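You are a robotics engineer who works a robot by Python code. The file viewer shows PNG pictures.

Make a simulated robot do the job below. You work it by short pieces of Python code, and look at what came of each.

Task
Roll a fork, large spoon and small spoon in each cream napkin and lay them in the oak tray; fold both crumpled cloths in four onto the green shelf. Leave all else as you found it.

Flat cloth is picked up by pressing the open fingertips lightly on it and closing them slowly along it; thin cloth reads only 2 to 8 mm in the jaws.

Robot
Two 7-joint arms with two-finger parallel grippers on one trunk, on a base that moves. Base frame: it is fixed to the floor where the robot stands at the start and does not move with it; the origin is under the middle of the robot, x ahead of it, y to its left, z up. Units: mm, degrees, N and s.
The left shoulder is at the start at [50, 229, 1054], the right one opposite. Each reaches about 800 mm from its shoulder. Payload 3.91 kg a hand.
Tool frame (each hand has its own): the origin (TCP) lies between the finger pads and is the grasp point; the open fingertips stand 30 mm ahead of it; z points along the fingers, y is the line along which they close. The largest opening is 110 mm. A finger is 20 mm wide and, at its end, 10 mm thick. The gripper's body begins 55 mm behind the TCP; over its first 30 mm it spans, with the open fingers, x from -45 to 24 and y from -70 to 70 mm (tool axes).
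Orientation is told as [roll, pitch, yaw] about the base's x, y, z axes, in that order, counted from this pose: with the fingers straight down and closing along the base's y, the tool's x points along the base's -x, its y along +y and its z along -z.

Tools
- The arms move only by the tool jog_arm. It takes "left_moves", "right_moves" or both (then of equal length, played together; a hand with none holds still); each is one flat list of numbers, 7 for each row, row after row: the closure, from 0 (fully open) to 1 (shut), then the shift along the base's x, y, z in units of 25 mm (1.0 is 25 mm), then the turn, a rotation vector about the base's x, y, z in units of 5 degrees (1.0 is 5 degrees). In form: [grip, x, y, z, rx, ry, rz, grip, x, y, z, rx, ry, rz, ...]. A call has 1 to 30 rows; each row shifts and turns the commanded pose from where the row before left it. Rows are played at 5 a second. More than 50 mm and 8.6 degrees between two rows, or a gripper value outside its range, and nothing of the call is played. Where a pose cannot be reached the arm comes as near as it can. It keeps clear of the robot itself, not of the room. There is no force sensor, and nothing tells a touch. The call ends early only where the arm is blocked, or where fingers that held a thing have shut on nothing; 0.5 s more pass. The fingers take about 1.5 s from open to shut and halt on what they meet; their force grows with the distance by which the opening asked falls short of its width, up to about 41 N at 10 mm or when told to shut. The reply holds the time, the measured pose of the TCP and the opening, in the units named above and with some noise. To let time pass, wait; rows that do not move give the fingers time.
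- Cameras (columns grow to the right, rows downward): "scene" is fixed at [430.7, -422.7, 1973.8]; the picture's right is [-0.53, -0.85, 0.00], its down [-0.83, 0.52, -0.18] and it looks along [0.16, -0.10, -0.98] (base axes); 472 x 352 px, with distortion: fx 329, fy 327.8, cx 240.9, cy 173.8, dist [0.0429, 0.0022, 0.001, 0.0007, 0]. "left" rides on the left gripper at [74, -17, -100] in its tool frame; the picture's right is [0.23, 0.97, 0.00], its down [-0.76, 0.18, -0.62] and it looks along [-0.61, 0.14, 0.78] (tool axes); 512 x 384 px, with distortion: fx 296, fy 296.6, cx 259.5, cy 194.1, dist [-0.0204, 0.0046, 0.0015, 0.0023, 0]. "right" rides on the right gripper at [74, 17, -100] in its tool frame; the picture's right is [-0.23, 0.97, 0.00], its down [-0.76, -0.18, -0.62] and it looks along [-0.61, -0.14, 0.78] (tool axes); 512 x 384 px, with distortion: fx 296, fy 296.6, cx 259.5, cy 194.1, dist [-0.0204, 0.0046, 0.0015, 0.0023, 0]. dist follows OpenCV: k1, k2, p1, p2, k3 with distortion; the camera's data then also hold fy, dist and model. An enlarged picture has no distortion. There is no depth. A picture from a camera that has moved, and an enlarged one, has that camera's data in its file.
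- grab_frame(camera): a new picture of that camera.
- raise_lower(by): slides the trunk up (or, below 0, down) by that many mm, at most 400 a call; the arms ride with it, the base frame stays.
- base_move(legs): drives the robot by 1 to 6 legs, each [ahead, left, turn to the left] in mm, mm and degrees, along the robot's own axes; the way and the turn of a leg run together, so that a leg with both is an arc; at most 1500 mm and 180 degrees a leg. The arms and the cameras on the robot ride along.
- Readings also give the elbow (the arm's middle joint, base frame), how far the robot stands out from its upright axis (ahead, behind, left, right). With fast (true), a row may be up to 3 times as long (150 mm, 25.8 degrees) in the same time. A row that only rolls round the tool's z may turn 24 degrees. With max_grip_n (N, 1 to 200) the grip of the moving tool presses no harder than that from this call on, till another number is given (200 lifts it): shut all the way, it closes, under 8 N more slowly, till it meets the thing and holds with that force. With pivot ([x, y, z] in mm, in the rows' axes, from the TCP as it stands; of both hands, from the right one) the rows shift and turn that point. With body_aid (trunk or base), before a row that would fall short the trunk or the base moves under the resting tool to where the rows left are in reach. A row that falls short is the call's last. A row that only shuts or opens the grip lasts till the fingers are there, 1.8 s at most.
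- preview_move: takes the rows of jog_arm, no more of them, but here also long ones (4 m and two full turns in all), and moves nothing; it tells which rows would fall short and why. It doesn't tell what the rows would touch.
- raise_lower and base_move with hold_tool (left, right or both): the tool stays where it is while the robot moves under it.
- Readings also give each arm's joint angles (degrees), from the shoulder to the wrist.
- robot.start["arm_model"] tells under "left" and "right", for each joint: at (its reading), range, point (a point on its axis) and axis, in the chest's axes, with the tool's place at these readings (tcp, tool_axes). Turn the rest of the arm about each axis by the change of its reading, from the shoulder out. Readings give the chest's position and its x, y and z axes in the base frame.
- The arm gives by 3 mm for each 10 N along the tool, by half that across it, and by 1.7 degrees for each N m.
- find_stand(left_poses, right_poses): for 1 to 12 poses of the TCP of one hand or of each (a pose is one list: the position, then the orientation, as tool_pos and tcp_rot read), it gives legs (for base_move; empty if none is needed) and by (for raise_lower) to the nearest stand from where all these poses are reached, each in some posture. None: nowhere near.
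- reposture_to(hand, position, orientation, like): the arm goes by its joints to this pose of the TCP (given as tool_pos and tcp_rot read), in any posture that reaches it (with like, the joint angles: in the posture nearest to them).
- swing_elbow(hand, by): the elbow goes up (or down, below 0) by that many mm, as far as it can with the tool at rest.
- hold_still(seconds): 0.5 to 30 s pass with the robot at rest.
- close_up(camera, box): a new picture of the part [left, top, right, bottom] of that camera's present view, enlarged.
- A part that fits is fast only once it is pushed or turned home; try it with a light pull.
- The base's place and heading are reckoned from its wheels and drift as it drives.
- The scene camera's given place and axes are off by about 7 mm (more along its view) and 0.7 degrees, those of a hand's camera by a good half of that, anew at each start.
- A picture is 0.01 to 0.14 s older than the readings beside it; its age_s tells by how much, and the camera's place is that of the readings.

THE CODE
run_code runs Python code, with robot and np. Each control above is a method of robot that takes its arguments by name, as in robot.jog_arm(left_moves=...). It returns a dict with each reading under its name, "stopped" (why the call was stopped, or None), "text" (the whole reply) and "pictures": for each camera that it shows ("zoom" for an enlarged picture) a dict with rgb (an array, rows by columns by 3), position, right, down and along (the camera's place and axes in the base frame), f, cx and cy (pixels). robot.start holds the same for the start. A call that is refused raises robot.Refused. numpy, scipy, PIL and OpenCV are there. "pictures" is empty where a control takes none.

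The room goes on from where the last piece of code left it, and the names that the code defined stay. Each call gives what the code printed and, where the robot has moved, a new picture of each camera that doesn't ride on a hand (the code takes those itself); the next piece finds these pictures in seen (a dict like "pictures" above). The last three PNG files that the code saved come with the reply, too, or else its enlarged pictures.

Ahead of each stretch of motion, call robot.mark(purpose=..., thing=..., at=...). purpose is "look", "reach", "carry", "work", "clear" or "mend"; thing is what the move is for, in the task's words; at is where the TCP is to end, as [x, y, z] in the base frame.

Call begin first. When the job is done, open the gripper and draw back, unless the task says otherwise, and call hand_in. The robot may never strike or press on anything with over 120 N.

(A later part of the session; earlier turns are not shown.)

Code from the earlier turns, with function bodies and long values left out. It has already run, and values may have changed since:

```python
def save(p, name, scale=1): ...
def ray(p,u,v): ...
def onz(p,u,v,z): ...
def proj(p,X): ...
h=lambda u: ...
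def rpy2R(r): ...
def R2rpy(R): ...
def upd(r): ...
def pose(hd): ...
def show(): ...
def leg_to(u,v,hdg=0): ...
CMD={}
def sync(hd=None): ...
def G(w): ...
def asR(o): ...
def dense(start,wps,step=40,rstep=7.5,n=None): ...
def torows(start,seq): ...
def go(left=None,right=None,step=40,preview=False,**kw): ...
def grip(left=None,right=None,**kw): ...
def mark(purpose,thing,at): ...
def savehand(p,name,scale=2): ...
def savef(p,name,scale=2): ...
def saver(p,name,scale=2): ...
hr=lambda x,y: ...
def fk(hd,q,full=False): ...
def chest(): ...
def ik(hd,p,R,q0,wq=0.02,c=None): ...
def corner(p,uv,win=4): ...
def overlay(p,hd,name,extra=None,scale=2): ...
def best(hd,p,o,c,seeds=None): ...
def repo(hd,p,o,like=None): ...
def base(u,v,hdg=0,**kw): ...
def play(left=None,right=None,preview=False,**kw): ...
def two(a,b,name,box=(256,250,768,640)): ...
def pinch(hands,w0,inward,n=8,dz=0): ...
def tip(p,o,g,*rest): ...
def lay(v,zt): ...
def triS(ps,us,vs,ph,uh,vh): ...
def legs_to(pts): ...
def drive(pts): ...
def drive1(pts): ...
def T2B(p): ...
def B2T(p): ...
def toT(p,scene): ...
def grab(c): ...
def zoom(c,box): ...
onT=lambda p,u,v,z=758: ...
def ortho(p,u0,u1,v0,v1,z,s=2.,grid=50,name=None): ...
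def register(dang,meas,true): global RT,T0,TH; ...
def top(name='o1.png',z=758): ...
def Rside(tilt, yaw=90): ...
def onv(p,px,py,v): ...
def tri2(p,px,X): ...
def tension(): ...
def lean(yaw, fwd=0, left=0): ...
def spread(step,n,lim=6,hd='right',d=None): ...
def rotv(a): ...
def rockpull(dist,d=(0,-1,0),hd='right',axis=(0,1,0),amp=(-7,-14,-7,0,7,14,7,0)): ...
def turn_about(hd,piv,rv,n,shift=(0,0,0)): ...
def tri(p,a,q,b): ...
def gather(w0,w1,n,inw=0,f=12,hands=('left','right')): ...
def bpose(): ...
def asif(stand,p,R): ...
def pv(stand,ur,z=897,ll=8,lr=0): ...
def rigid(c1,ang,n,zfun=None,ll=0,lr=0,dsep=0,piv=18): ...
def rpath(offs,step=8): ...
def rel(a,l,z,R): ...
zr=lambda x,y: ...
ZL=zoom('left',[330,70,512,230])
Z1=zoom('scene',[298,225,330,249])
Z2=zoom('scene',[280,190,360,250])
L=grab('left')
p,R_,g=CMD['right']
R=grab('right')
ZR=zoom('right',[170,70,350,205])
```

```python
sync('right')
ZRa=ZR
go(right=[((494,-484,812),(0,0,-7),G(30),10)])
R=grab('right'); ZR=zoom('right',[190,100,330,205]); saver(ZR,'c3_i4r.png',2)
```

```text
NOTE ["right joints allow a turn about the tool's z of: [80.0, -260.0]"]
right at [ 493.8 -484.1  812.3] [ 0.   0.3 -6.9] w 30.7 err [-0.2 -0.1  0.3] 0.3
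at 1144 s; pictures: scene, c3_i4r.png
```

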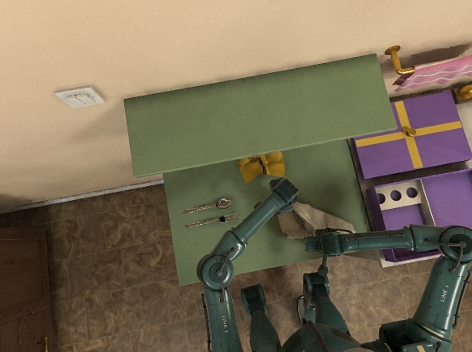

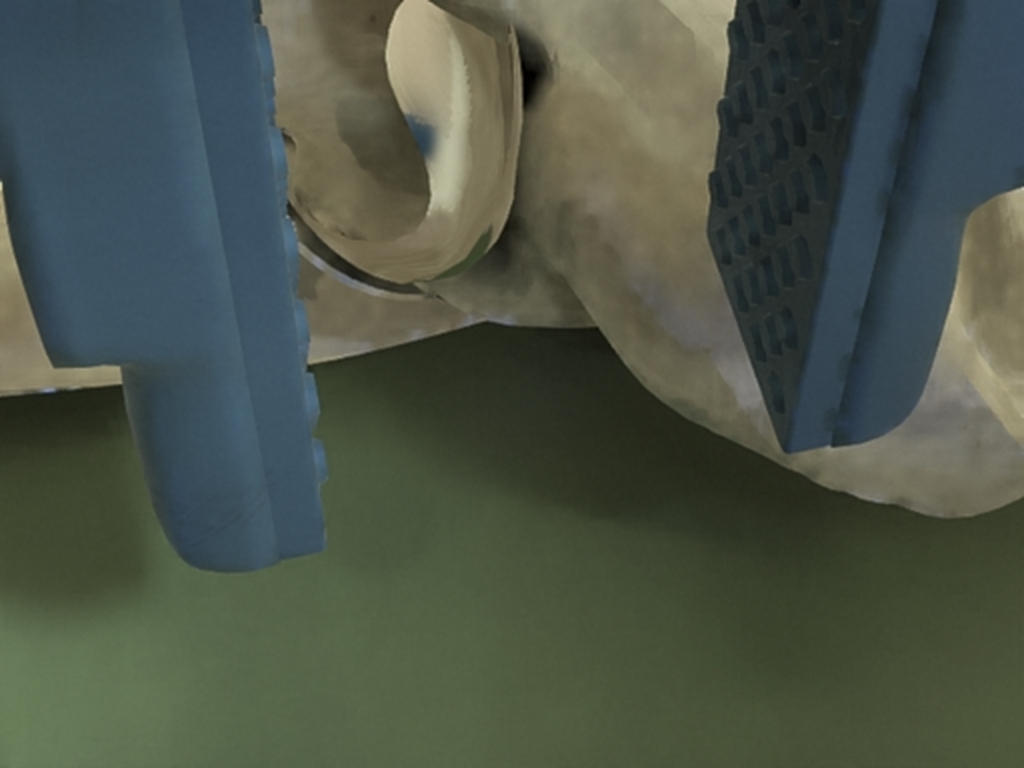

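```python
for nm,p,q in [('tip',(445,403),(415,288)),('rim at cloth',(508,203),(512,25)),('cloth notch',(480,423),(487,322)),('rim',(490,378),(490,238))]:
    print(nm,tri(ZRa,hr(*p),ZR,hr(*q)))
```

```text
tip (array([ 514., -485.,  766.]), np.float64(1.0))
rim at cloth (array([ 532., -499.,  773.]), np.float64(0.1))
cloth notch (array([ 514., -489.,  759.]), np.float64(1.0))
rim (array([ 509., -489.,  778.]), np.float64(0.0))
at 1144 s; pictures: none, as the robot has not moved
```

```python
go(right=[((527,-487,815),(0,0,-8),G(27),10),((529,-487.5,795),(0,0,-8),G(27),5)])
R=grab('right'); ZR=zoom('right',[190,100,330,205]); saver(ZR,'c3_i5a.png',2)
grip(right=1.0,max_grip_n=12)
R=grab('right'); ZR=zoom('right',[190,100,330,205]); saver(ZR,'c3_i5b.png',2)
```

```text
NOTE ["right joints allow a turn about the tool's z of: [90.0, -250.0]"]
right at [ 528.5 -487.5  794.7] [ 0.1  0.3 -7.8] w 26.7 err [-0.5 -0.  -0.3] 0.4
NOTE ["right joints allow a turn about the tool's z of: [90.0, -250.0]"]
right at [ 529.1 -488.4  796.2] [ 0.3  0.2 -7.7] w 9.6 err [ 0.1 -0.9  1.2] 0.5
at 1149 s; pictures: scene, c3_i5a.png, c3_i5b.png
```

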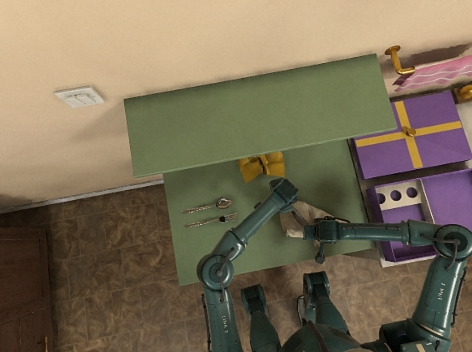

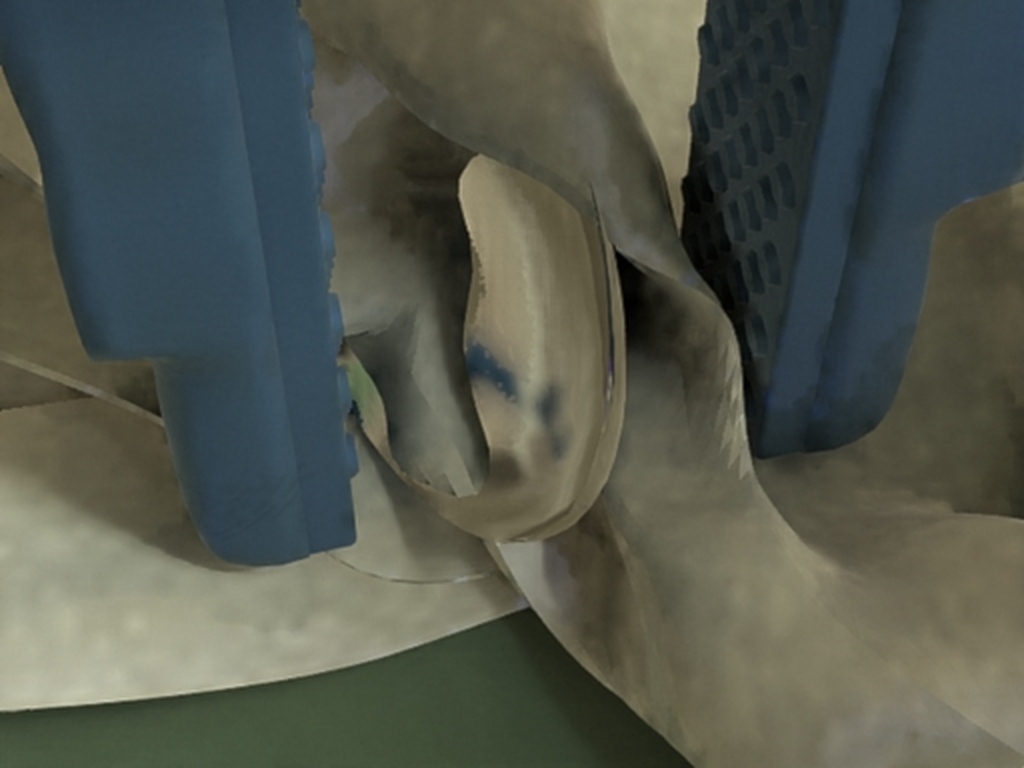

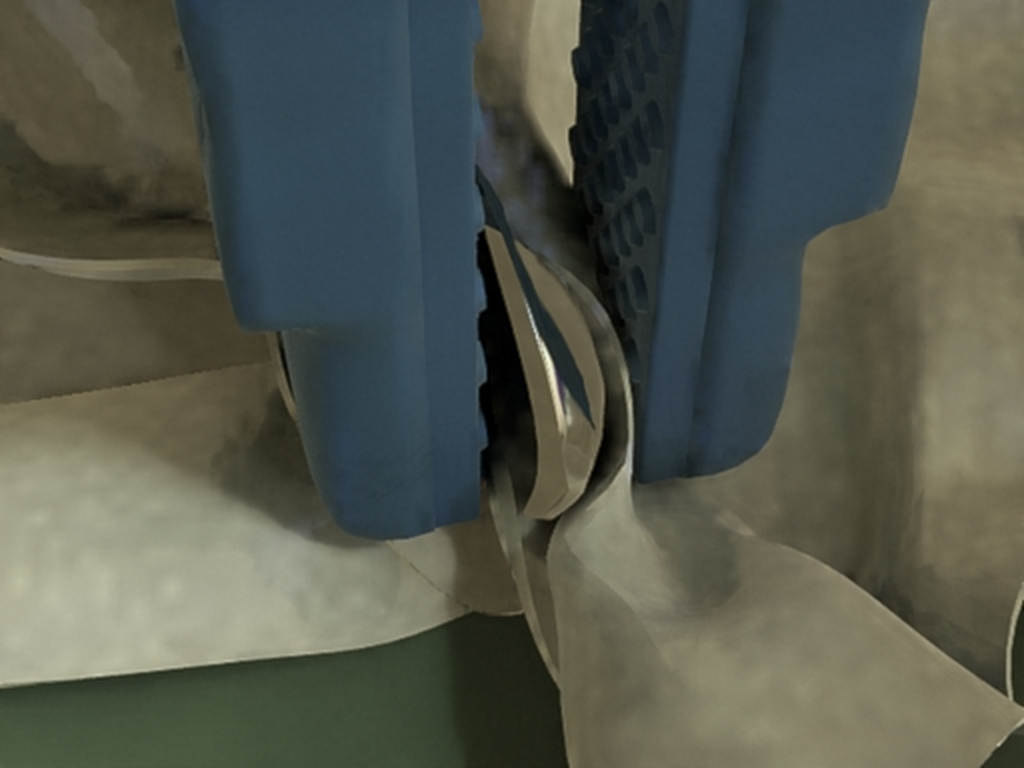

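```python
Z2=zoom('scene',[280,185,350,237.5]); ortho(Z2,540,700,-580,-420,770,5,grid=20,name='c3_i6o.png')
p,R_,g=CMD['left']
go(left=[(p+[-6,-6,-22],R_,g,8)])
grip(left=G(22),max_grip_n=12)
go(left=[(p+[-4,-4,10],R_,G(24),14),((660,-440,850),(0,0,225),G(24),25),((650,-495,835),(0,0,178),G(24),20)],preview=True)
```

```text
NOTE ["left joints allow a turn about the tool's z of: [320.0, -20.0]"]
left at [ 659.1 -386.9  803.7] [  0.2   0.1 -85.1] w 2.3 err [-0.7  0.1  0.7] 0.2
NOTE ["left joints allow a turn about the tool's z of: [320.0, -20.0]"]
left at [ 659.  -387.   803.7] [  0.2   0.1 -85.1] w 22.1 err [-0.7  0.1  0.7] 0.2
PREVIEW every row is in reach
at 1152 s; pictures: scene, c3_i6o.png
```

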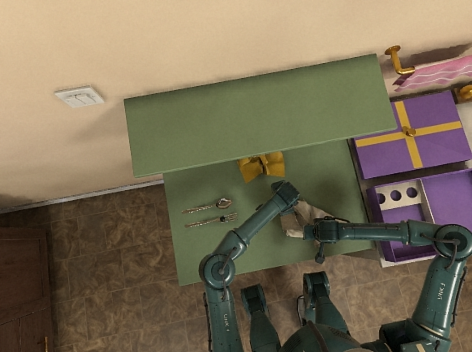

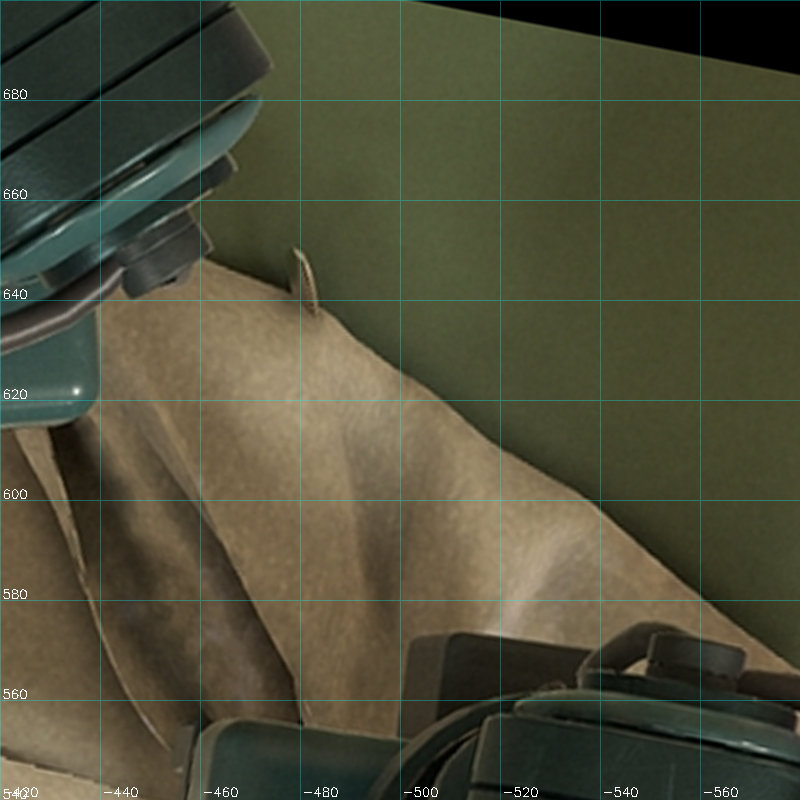

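```python
go(left=[(p+[-4,-4,10],R_,G(24),14),((675,-430,850),lean(230,-10,0),G(24),25),((662,-476,825),lean(190,-18,0),G(24),20)])
L=grab('left'); ZL=zoom('left',[170,85,350,220]); saver(ZL,'c3_i7l.png',2)
Z2=zoom('scene',[280,185,350,237.5])
```

```text
Traceback (most recent call last):
  File "code293", line 1, in <module>
    go(left=[(p+[-4,-4,10],R_,G(24),14),((675,-430,850),lean(230,-10,0),G(24),25),((662,-476,825),lean(190,-18,0),G(24),20)])
    ~~^^^^^^^^^^^^^^^^^^^^^^^^^^^^^^^^^^^^^^^^^^^^^^^^^^^^^^^^^^^^^^^^^^^^^^^^^^^^^^^^^^^^^^^^^^^^^^^^^^^^^^^^^^^^^^^^^^^^^^^
  File "code7", line 58, in go
    return play(preview=preview,**s,**kw)
  File "code36", line 10, in play
    if 'every row' not in r['text'] and not force: raise RuntimeError('not played: '+r['text'])
                                                   ^^^^^^^^^^^^^^^^^^^^^^^^^^^^^^^^^^^^^^^^^^^^
RuntimeError: not played: left hand would fall short: row 12, 13, 14, 15, 16 (row 12: joint 2 at its end (1 is at the shoulder); short by 7.0 mm and 5.0 degrees; no clear posture reaches the last pose from here; it does with the base 71.0 mm ahead and -71.0 to the left; it does with the tool turned by [-9.0, -29.0, -2.0] degrees about the base axes; with body_aid the robot looks for a place from which the rows are in reach)
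at 1152 s; pictures: scene
```

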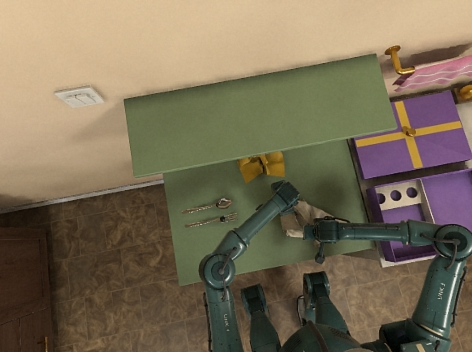

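```python
go(left=[(p+[-4,-4,10],R_,G(24),14),((630,-320,860),(0,0,272),G(24),25),((600,-270,860),(0,0,272),G(24),25)],right=[((529,-487.5,801),(0,0,-8),1.0,3)],max_grip_n=14)
go(right=[((545,-488,803),(0,0,25),1.0,20),((585,-490,803),(0,0,83),1.0,20)],left=[((598,-290,850),(0,0,272),G(24)),((592,-330,835),(0,0,272),G(24))])
L=grab('left'); ZL=zoom('left',[150,70,370,235]); saver(ZL,'c3_i7l.png',2)
Z2=zoom('scene',[260,180,350,247.5]); save(Z2,'c3_i7z.png',2)
```

```text
NOTE ["left joints allow a turn about the tool's z of: [320.0, -20.0]", "right joints allow a turn about the tool's z of: [90.0, -250.0]"]
left at [ 599.  -270.4  860.4] [  0.1  -0.1 -88.1] w 22.1 err [-1.  -0.4  0.4] 0.2
right at [ 529.1 -488.2  801.2] [ 0.2  0.3 -7.8] w 9.2 err [ 0.1 -0.7  0.2] 0.4
NOTE ["left joints allow a turn about the tool's z of: [330.0, -10.0]", "right joints allow a turn about the tool's z of: [200.0, -150.0]"]
left at [ 590.8 -330.1  835. ] [  0.    0.  -88.1] w 22.1 err [-1.2 -0.1 -0. ] 0.1
right at [ 584.8 -490.2  803. ] [-0.2 -0.1 83. ] w 9.2 err [-0.2 -0.2 -0. ] 0.2
at 1159 s; pictures: scene, c3_i7l.png, c3_i7z.png
```

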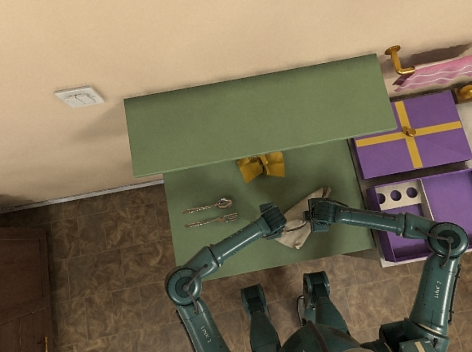

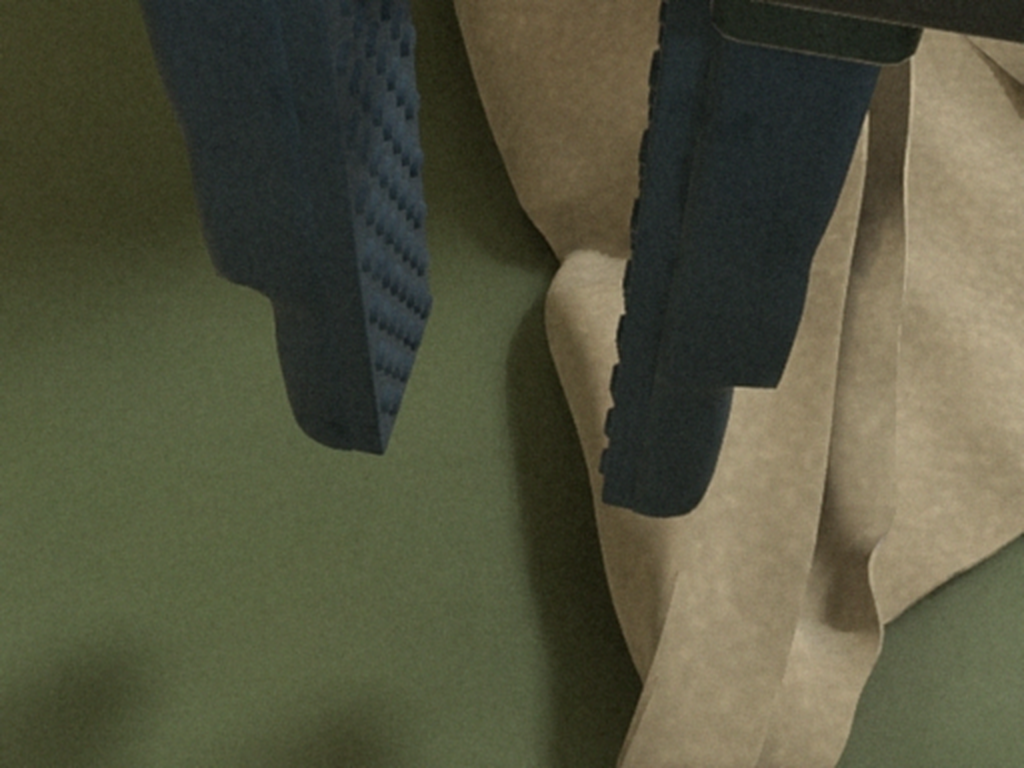

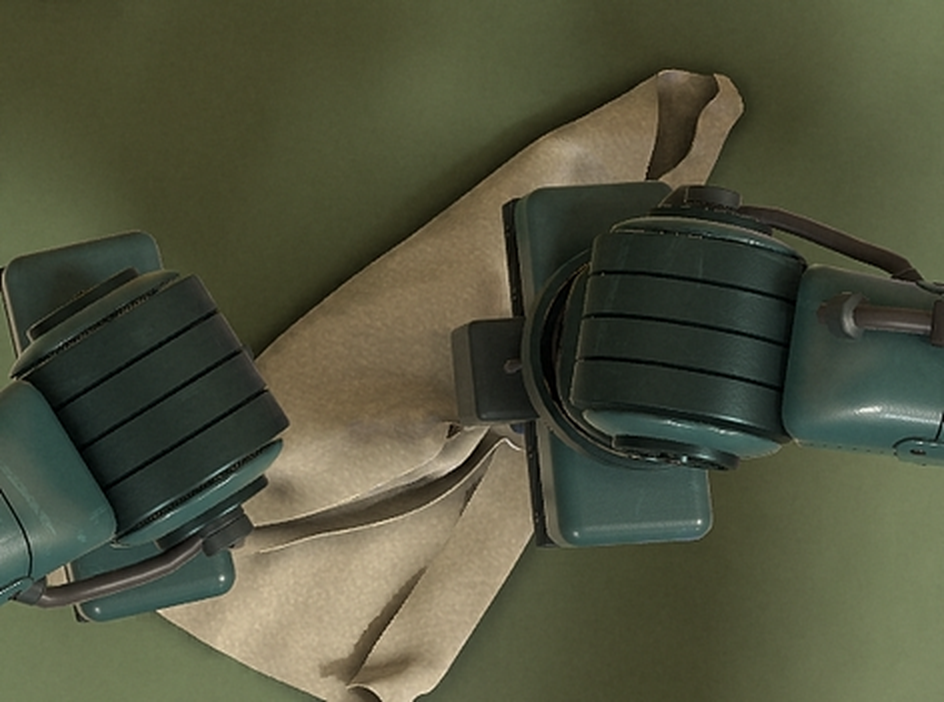

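```python
grip(left=G(60))
L=grab('left'); ZL=zoom('left',[170,85,350,220]); saver(ZL,'c3_i8l.png',2)
ortho(L,520,640,-430,-290,768,6,grid=10,name='c3_i8o.png')
R=grab('right'); ZR=zoom('right',[170,85,350,220]); saver(ZR,'c3_i8r.png',2)
```

```text
NOTE ["left joints allow a turn about the tool's z of: [330.0, -10.0]"]
left at [ 590.8 -329.9  835.1] [  0.    0.  -88.1] w 60.1 err [-1.2  0.1  0.1] 0.1
at 1160 s; pictures: scene, c3_i8l.png, c3_i8o.png, c3_i8r.png
```

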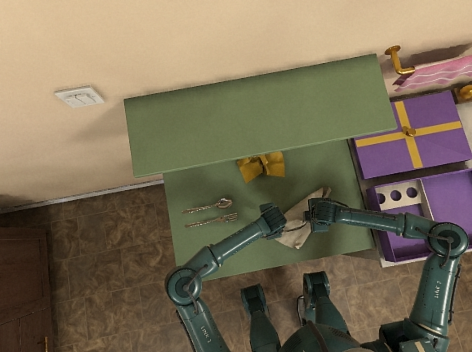

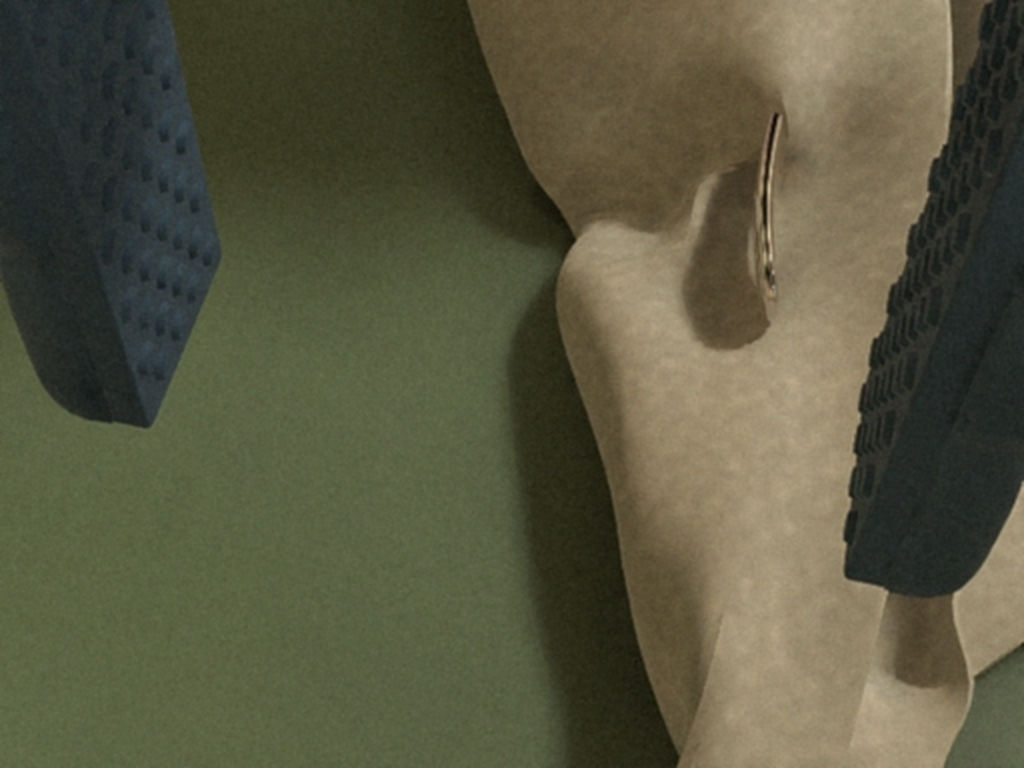

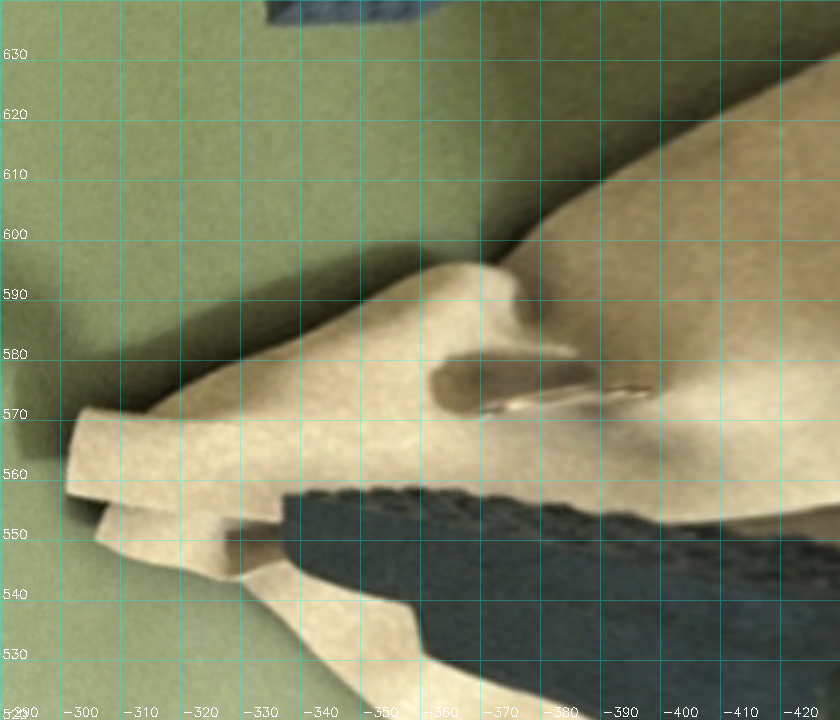

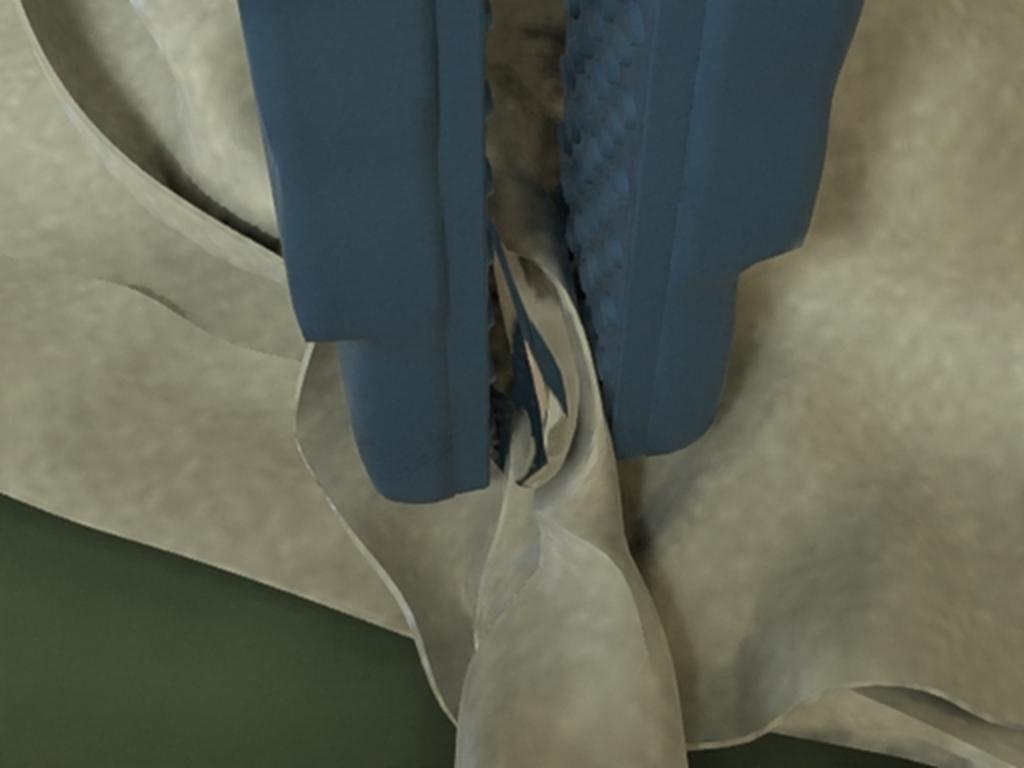

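```python
mark('mend','second cream napkin',(562,-305,792))
go(left=[((562,-303,822),(0,0,262),G(36),16),((561,-304,792),(0,0,262),G(36),8)])
L=grab('left'); ZL=zoom('left',[170,85,350,220]); saver(ZL,'c3_i9a.png',2)
grip(left=1.0,max_grip_n=25)
spread(8,7,lim=4.5,hd='left',d=(0.15,1,0.45))
Z2=zoom('scene',[250,185,340,252.5]); save(Z2,'c3_i9z.png',2)
```

```text
NOTE ["left joints allow a turn about the tool's z of: [320.0, -30.0]"]
left at [ 560.3 -303.6  792.2] [  0.1  -0.1 -98.3] w 36.0 err [-0.7  0.4  0.2] 0.3
NOTE ["left joints allow a turn about the tool's z of: [320.0, -30.0]"]
left at [ 560.4 -303.7  792.2] [  0.1  -0.1 -98.3] w 2.0 err [-0.6  0.3  0.2] 0.3
sep 195.0 tension mm -0.2 w 2.0 9.2
sep 201.0 tension mm 1.2 w 2.0 9.2
sep 206.0 tension mm 2.6 w 2.0 9.2
sep 211.0 tension mm 4.5 w 2.0 9.2
sep 218.0 tension mm 5.0 w 2.0 8.9
at 1169 s; pictures: scene, c3_i9a.png, c3_i9z.png
```

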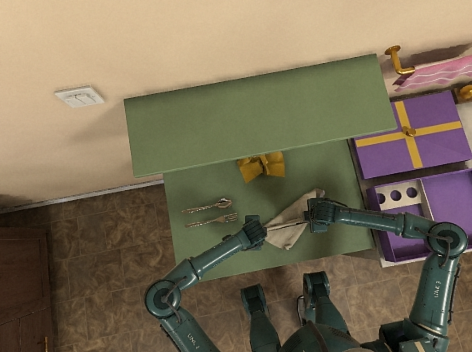

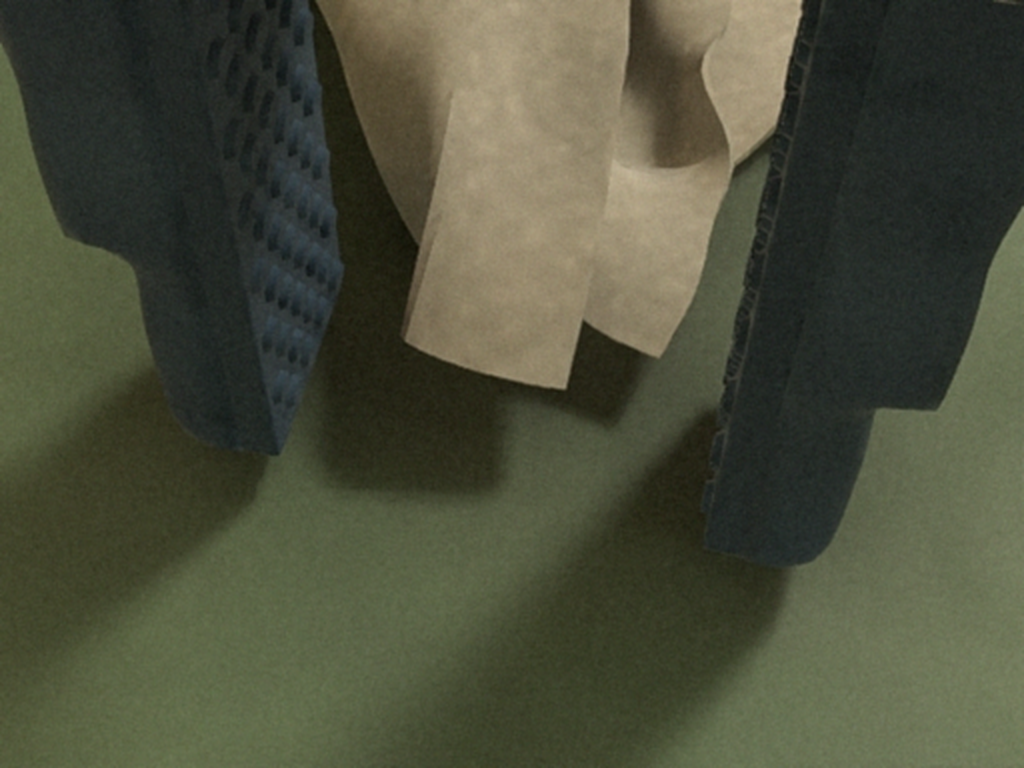

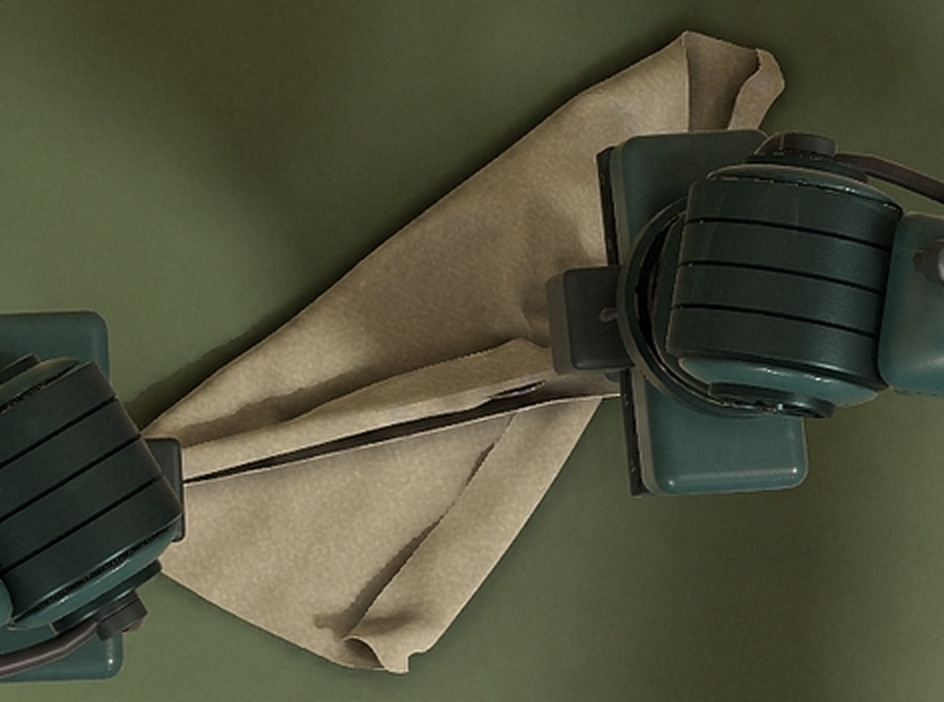

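```python
print(CMD['left'][0])
go(left=[((585,-295,835),(0,0,265),1.0,10),((640,-320,865),(0,0,275),1.0,14),((700,-345,835),(0,0,278),1.0,14)])
print(tension())
L=grab('left'); saver(L,'c3_j1l.png',2)
Z2=zoom('scene',[255,175,345,242.5]); save(Z2,'c3_j1z.png',2)
```

```text
[ 566.4 -267.9  808.3]
NOTE ["left joints allow a turn about the tool's z of: [310.0, -30.0]"]
left at [ 698.9 -345.3  835. ] [ -0.1   0.  -82.3] w 2.0 err [-1.1 -0.3 -0. ] 0.3
1.5930791887257991
at 1175 s; pictures: scene, c3_j1l.png, c3_j1z.png
```

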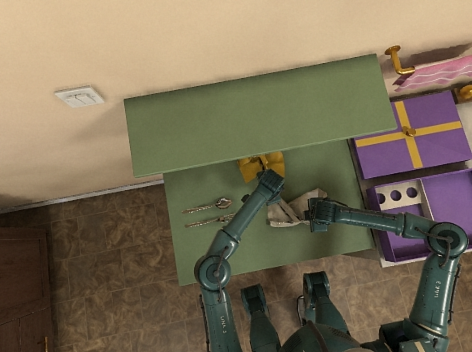

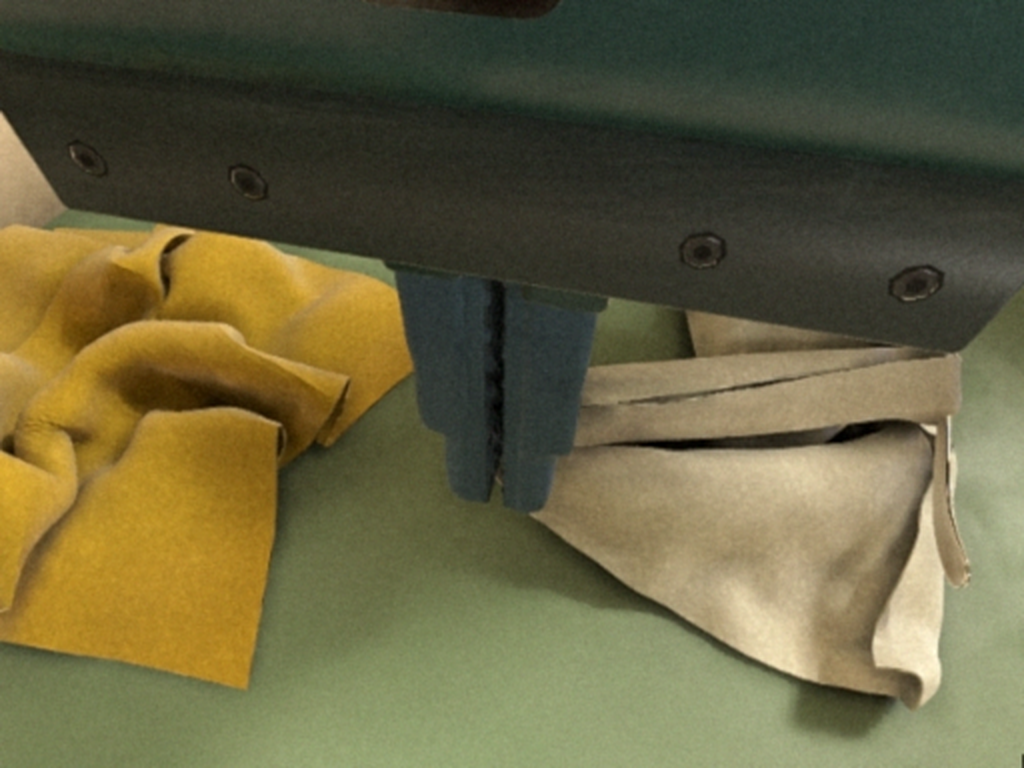

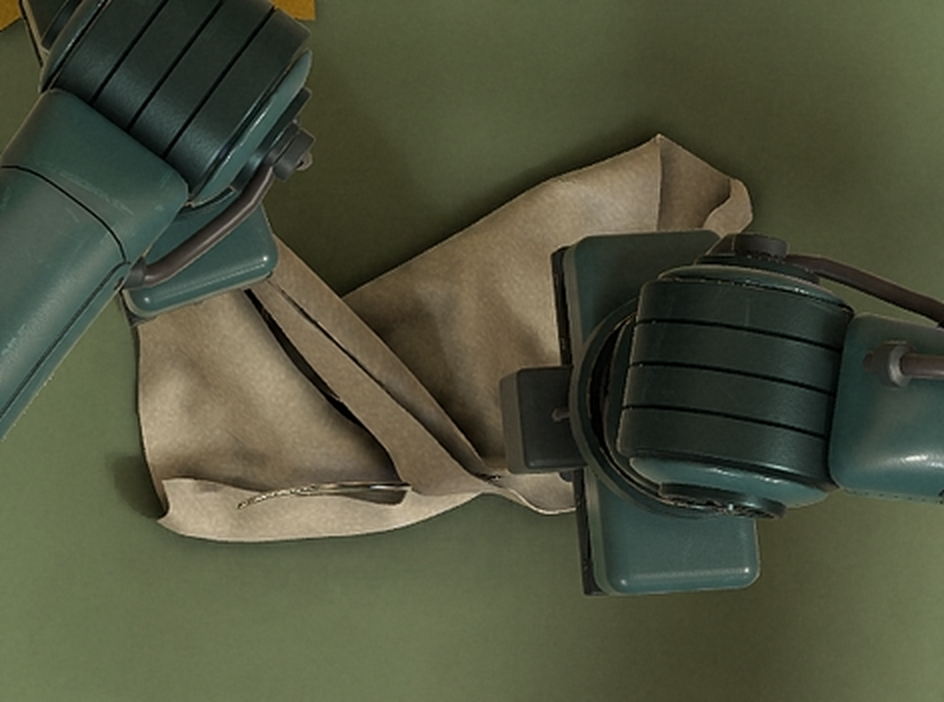

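```python
go(left=[((698,-350,800),(0,0,278),1.0,9)])
grip(left=G(22),max_grip_n=25)
mark('mend','small spoon',(578,-372,802))
go(left=[((696,-346,830),(0,0,276),G(22),14),((620,-340,850),lean(268,0,-12),G(22),22),((580,-360,826),lean(262,0,-20),G(22),16)])
L=grab('left'); ZL1=zoom('left',[180,85,340,205]); saver(ZL1,'c3_j2l.png',2)
```

```text
NOTE ["left joints allow a turn about the tool's z of: [310.0, -30.0]"]
left at [ 697.5 -350.   800.1] [  0.1   0.  -82.2] w 2.0 err [-0.5 -0.   0.1] 0.2
NOTE ["left joints allow a turn about the tool's z of: [310.0, -30.0]"]
left at [ 697.4 -349.9  800.1] [  0.1   0.  -82.2] w 22.1 err [-0.6  0.1  0.1] 0.2
NOTE ["left joints allow a turn about the tool's z of: [320.0, -20.0]"]
left at [ 579.3 -360.4  826.2] [  2.8 -19.8 -98.7] w 22.1 err [-0.7 -0.4  0.2] 0.2
at 1181 s; pictures: scene, c3_j2l.png
```

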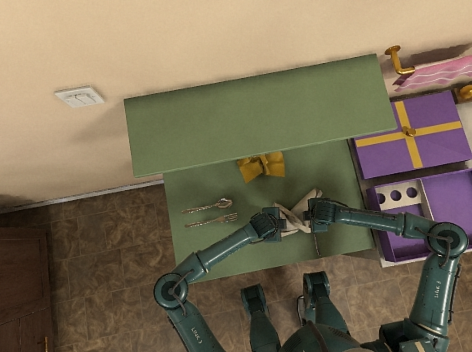

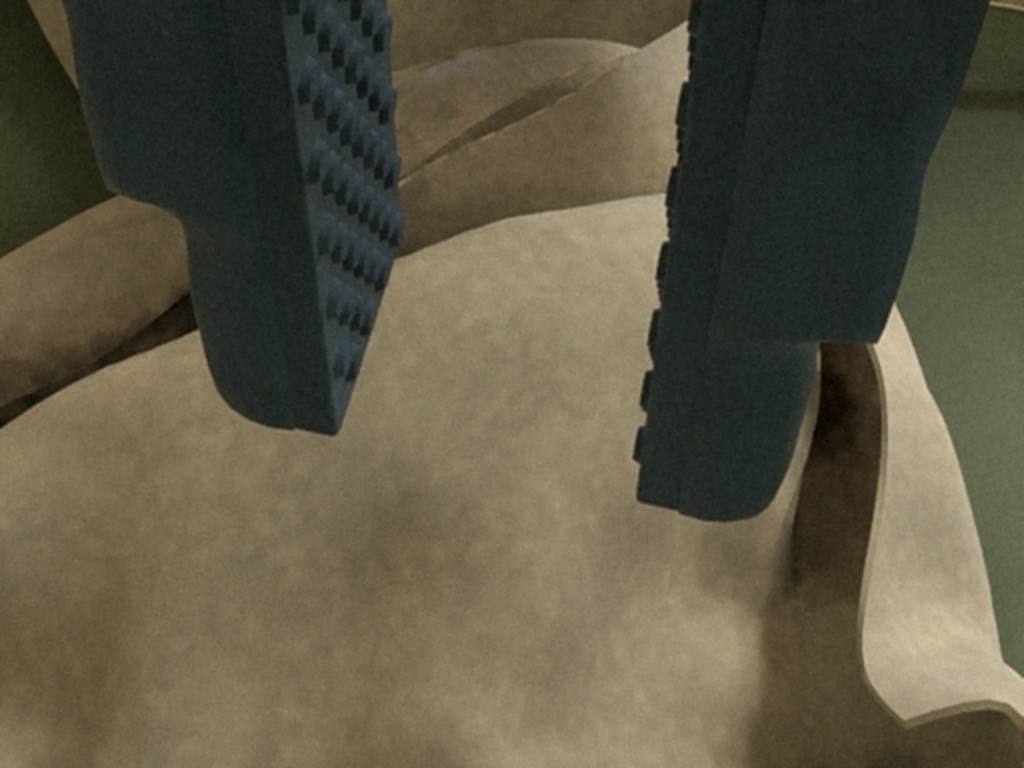

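```python
grip(left=G(64))
L=grab('left'); ZL1=zoom('left',[160,85,360,235]); saver(ZL1,'c3_j3l.png',2)
Z2=zoom('scene',[270,195,330,240]); save(Z2,'c3_j3z.png',2)
```

```text
NOTE ["left joints allow a turn about the tool's z of: [320.0, -20.0]"]
left at [ 579.4 -360.4  826.3] [  2.8 -19.9 -98.7] w 63.7 err [-0.6 -0.4  0.3] 0.3
at 1183 s; pictures: scene, c3_j3l.png, c3_j3z.png
```

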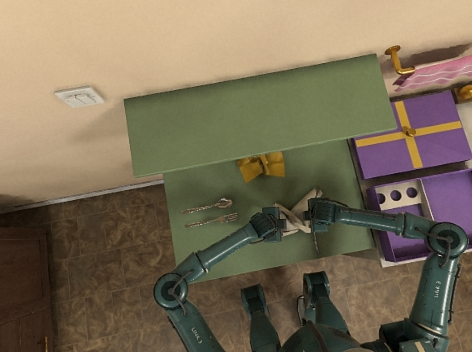

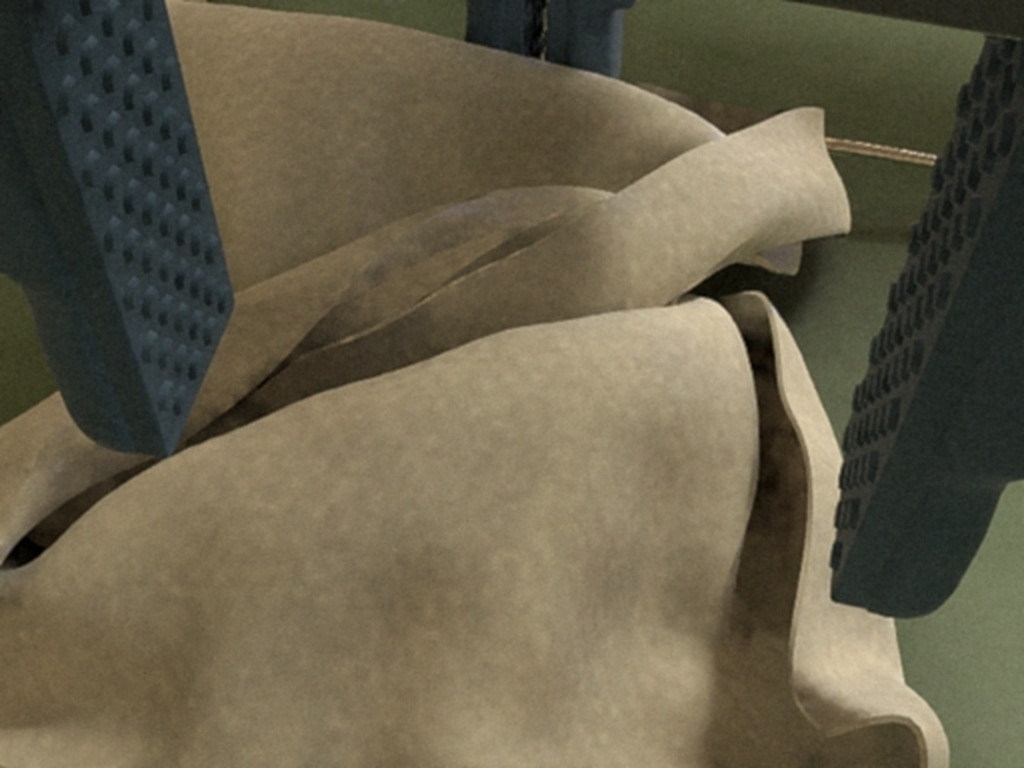

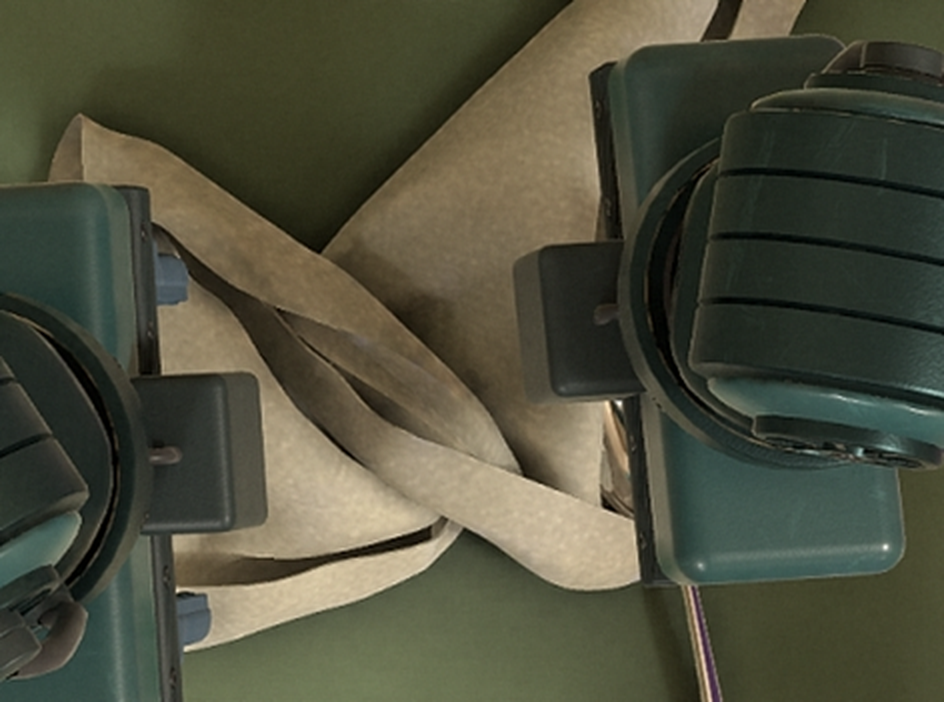

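```python
show()
R=grab('right'); ZR=zoom('right',[200,70,480,280]); saver(ZR,'c3_j4r.png',2)
Z2=zoom('scene',[285,205,355,270]); save(Z2,'c3_j4z.png',2)
```

```text
left [ 579.4 -360.4  826.3] [  2.8 -19.9 -98.7] w 63.7 q [94.5, 26.0, -104.0, 97.5, -79.3, 58.9, 148.3] elb [ 459.3  -27.7 1069. ]
right [ 585.2 -490.1  803.2] [-0.1  0.2 83. ] w 2.3 q [99.9, 30.5, -113.4, 100.3, 95.3, -70.7, -14.6] elb [ 461.4 -744.9 1091.3]
base [ 130.8 -385.1] 1.3 chest z 1051.3 t 1181.6 stopped None out [510.0, 300.0, 410.0, 440.0]
at 1186 s; pictures: c3_j4r.png, c3_j4z.png
```

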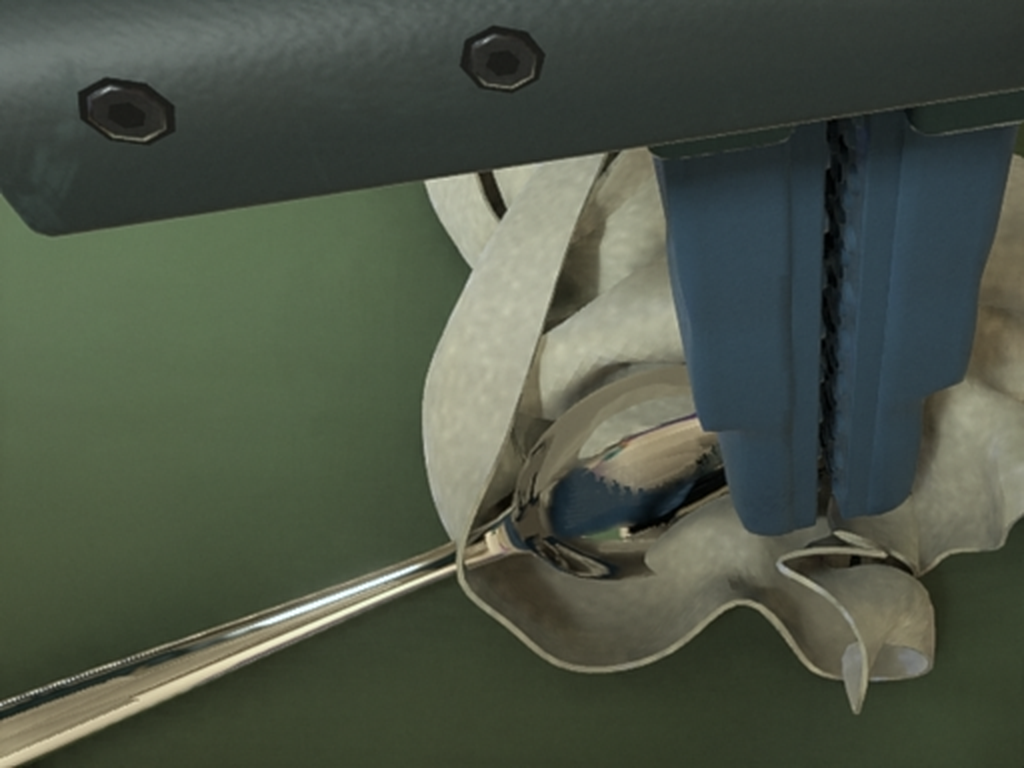

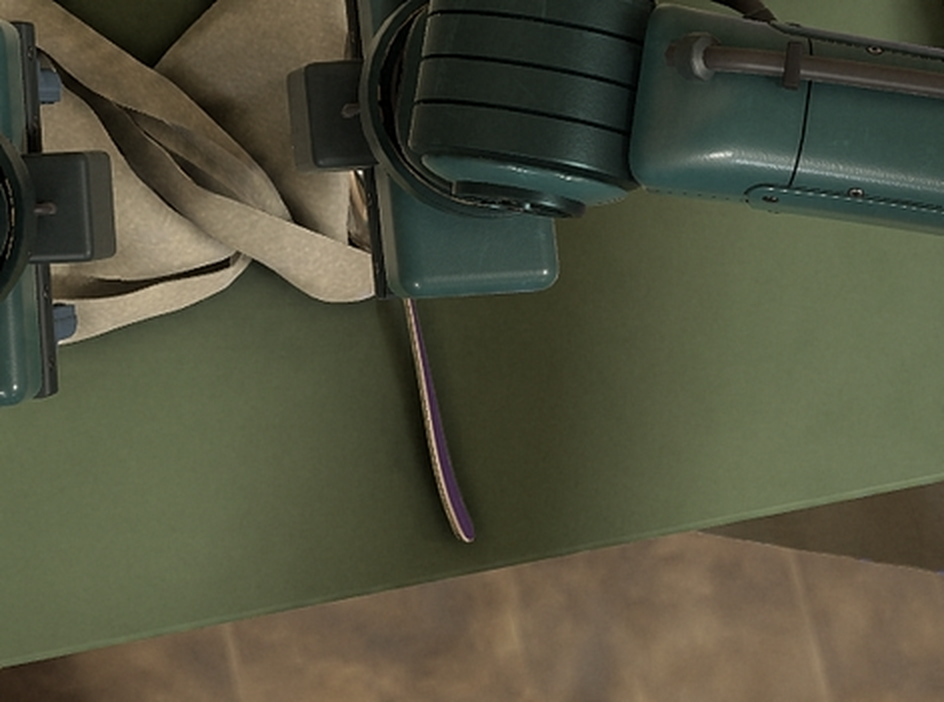

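```python
for q in [(466,540),(430,400),(408,300)]: print(onT(Z2,q[0]/2,q[1]/2,763).round())
for q in [(462,560),(250,640),(0,740),(620,470)]: print(onT(ZR,*hr(*q),766).round())
for yaw in (180,360):
    go(left=[((560,-370,860),lean(262,0,-15),G(40),20),((490,-420,860),lean((262+yaw)/2,10,-15),G(26),25),((470,-480,825),lean(yaw,15,-10),G(24),20),((470,-483,790),lean(yaw,15,-10),G(24),10)],preview=True)
```

```text
[ 444. -496.  763.]
[ 491. -495.  763.]
[ 524. -495.  763.]
[ 537. -484.  766.]
[ 509. -486.  766.]
[ 480. -489.  766.]
[ 561. -478.  766.]
PREVIEW every row is in reach
PREVIEW left hand would fall short: row 12, 13, 14, 15, 16, 17, 18, 19, 20, 21 (row 12: the arm would meet the robot's body; short by 10.0 mm and 6.0 degrees; another posture of the arm reaches the last pose; with body_aid the robot looks for a place from which the rows are in reach)
at 1188 s; pictures: scene
```

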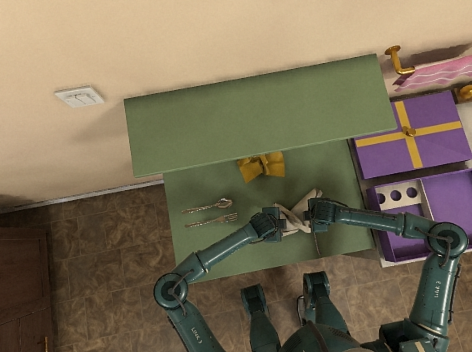

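```python
Z3=zoom('scene',[265,185,325,230]); 
grip(right=G(22))
mark('mend','small spoon',(478,-489,792))
go(left=[((620,-345,845),lean(270,0,-8),G(45),20),((672,-350,832),(0,0,290),G(36),20)],
   right=[((583,-497,835),(0,0,80),G(24),14),((530,-505,860),(0,0,40),G(24),22),((474,-490,825),(0,0,-3),G(24),20)])
L=grab('left'); R=grab('right'); two(L,R,'c3_j5.png',box=(150,200,870,768))
Z3=zoom('scene',[255,175,355,250]); save(Z3,'c3_j5z.png',2)
```

```text
NOTE ["right joints allow a turn about the tool's z of: [200.0, -150.0]"]
right at [ 585.2 -490.2  803.1] [-0.1  0.2 83. ] w 22.1 err [ 0.2 -0.2  0.1] 0.2
NOTE ["left joints allow a turn about the tool's z of: [330.0, -10.0]", "right joints allow a turn about the tool's z of: [80.0, -260.0]"]
left at [ 671.5 -350.   831.7] [ -0.2   0.2 -70.1] w 37.3 err [-0.5  0.  -0.3] 0.3
right at [ 473.9 -490.7  824.8] [ 0.   0.  -3.2] w 22.1 err [-0.1 -0.7 -0.2] 0.2
at 1195 s; pictures: scene, c3_j5.png, c3_j5z.png
```

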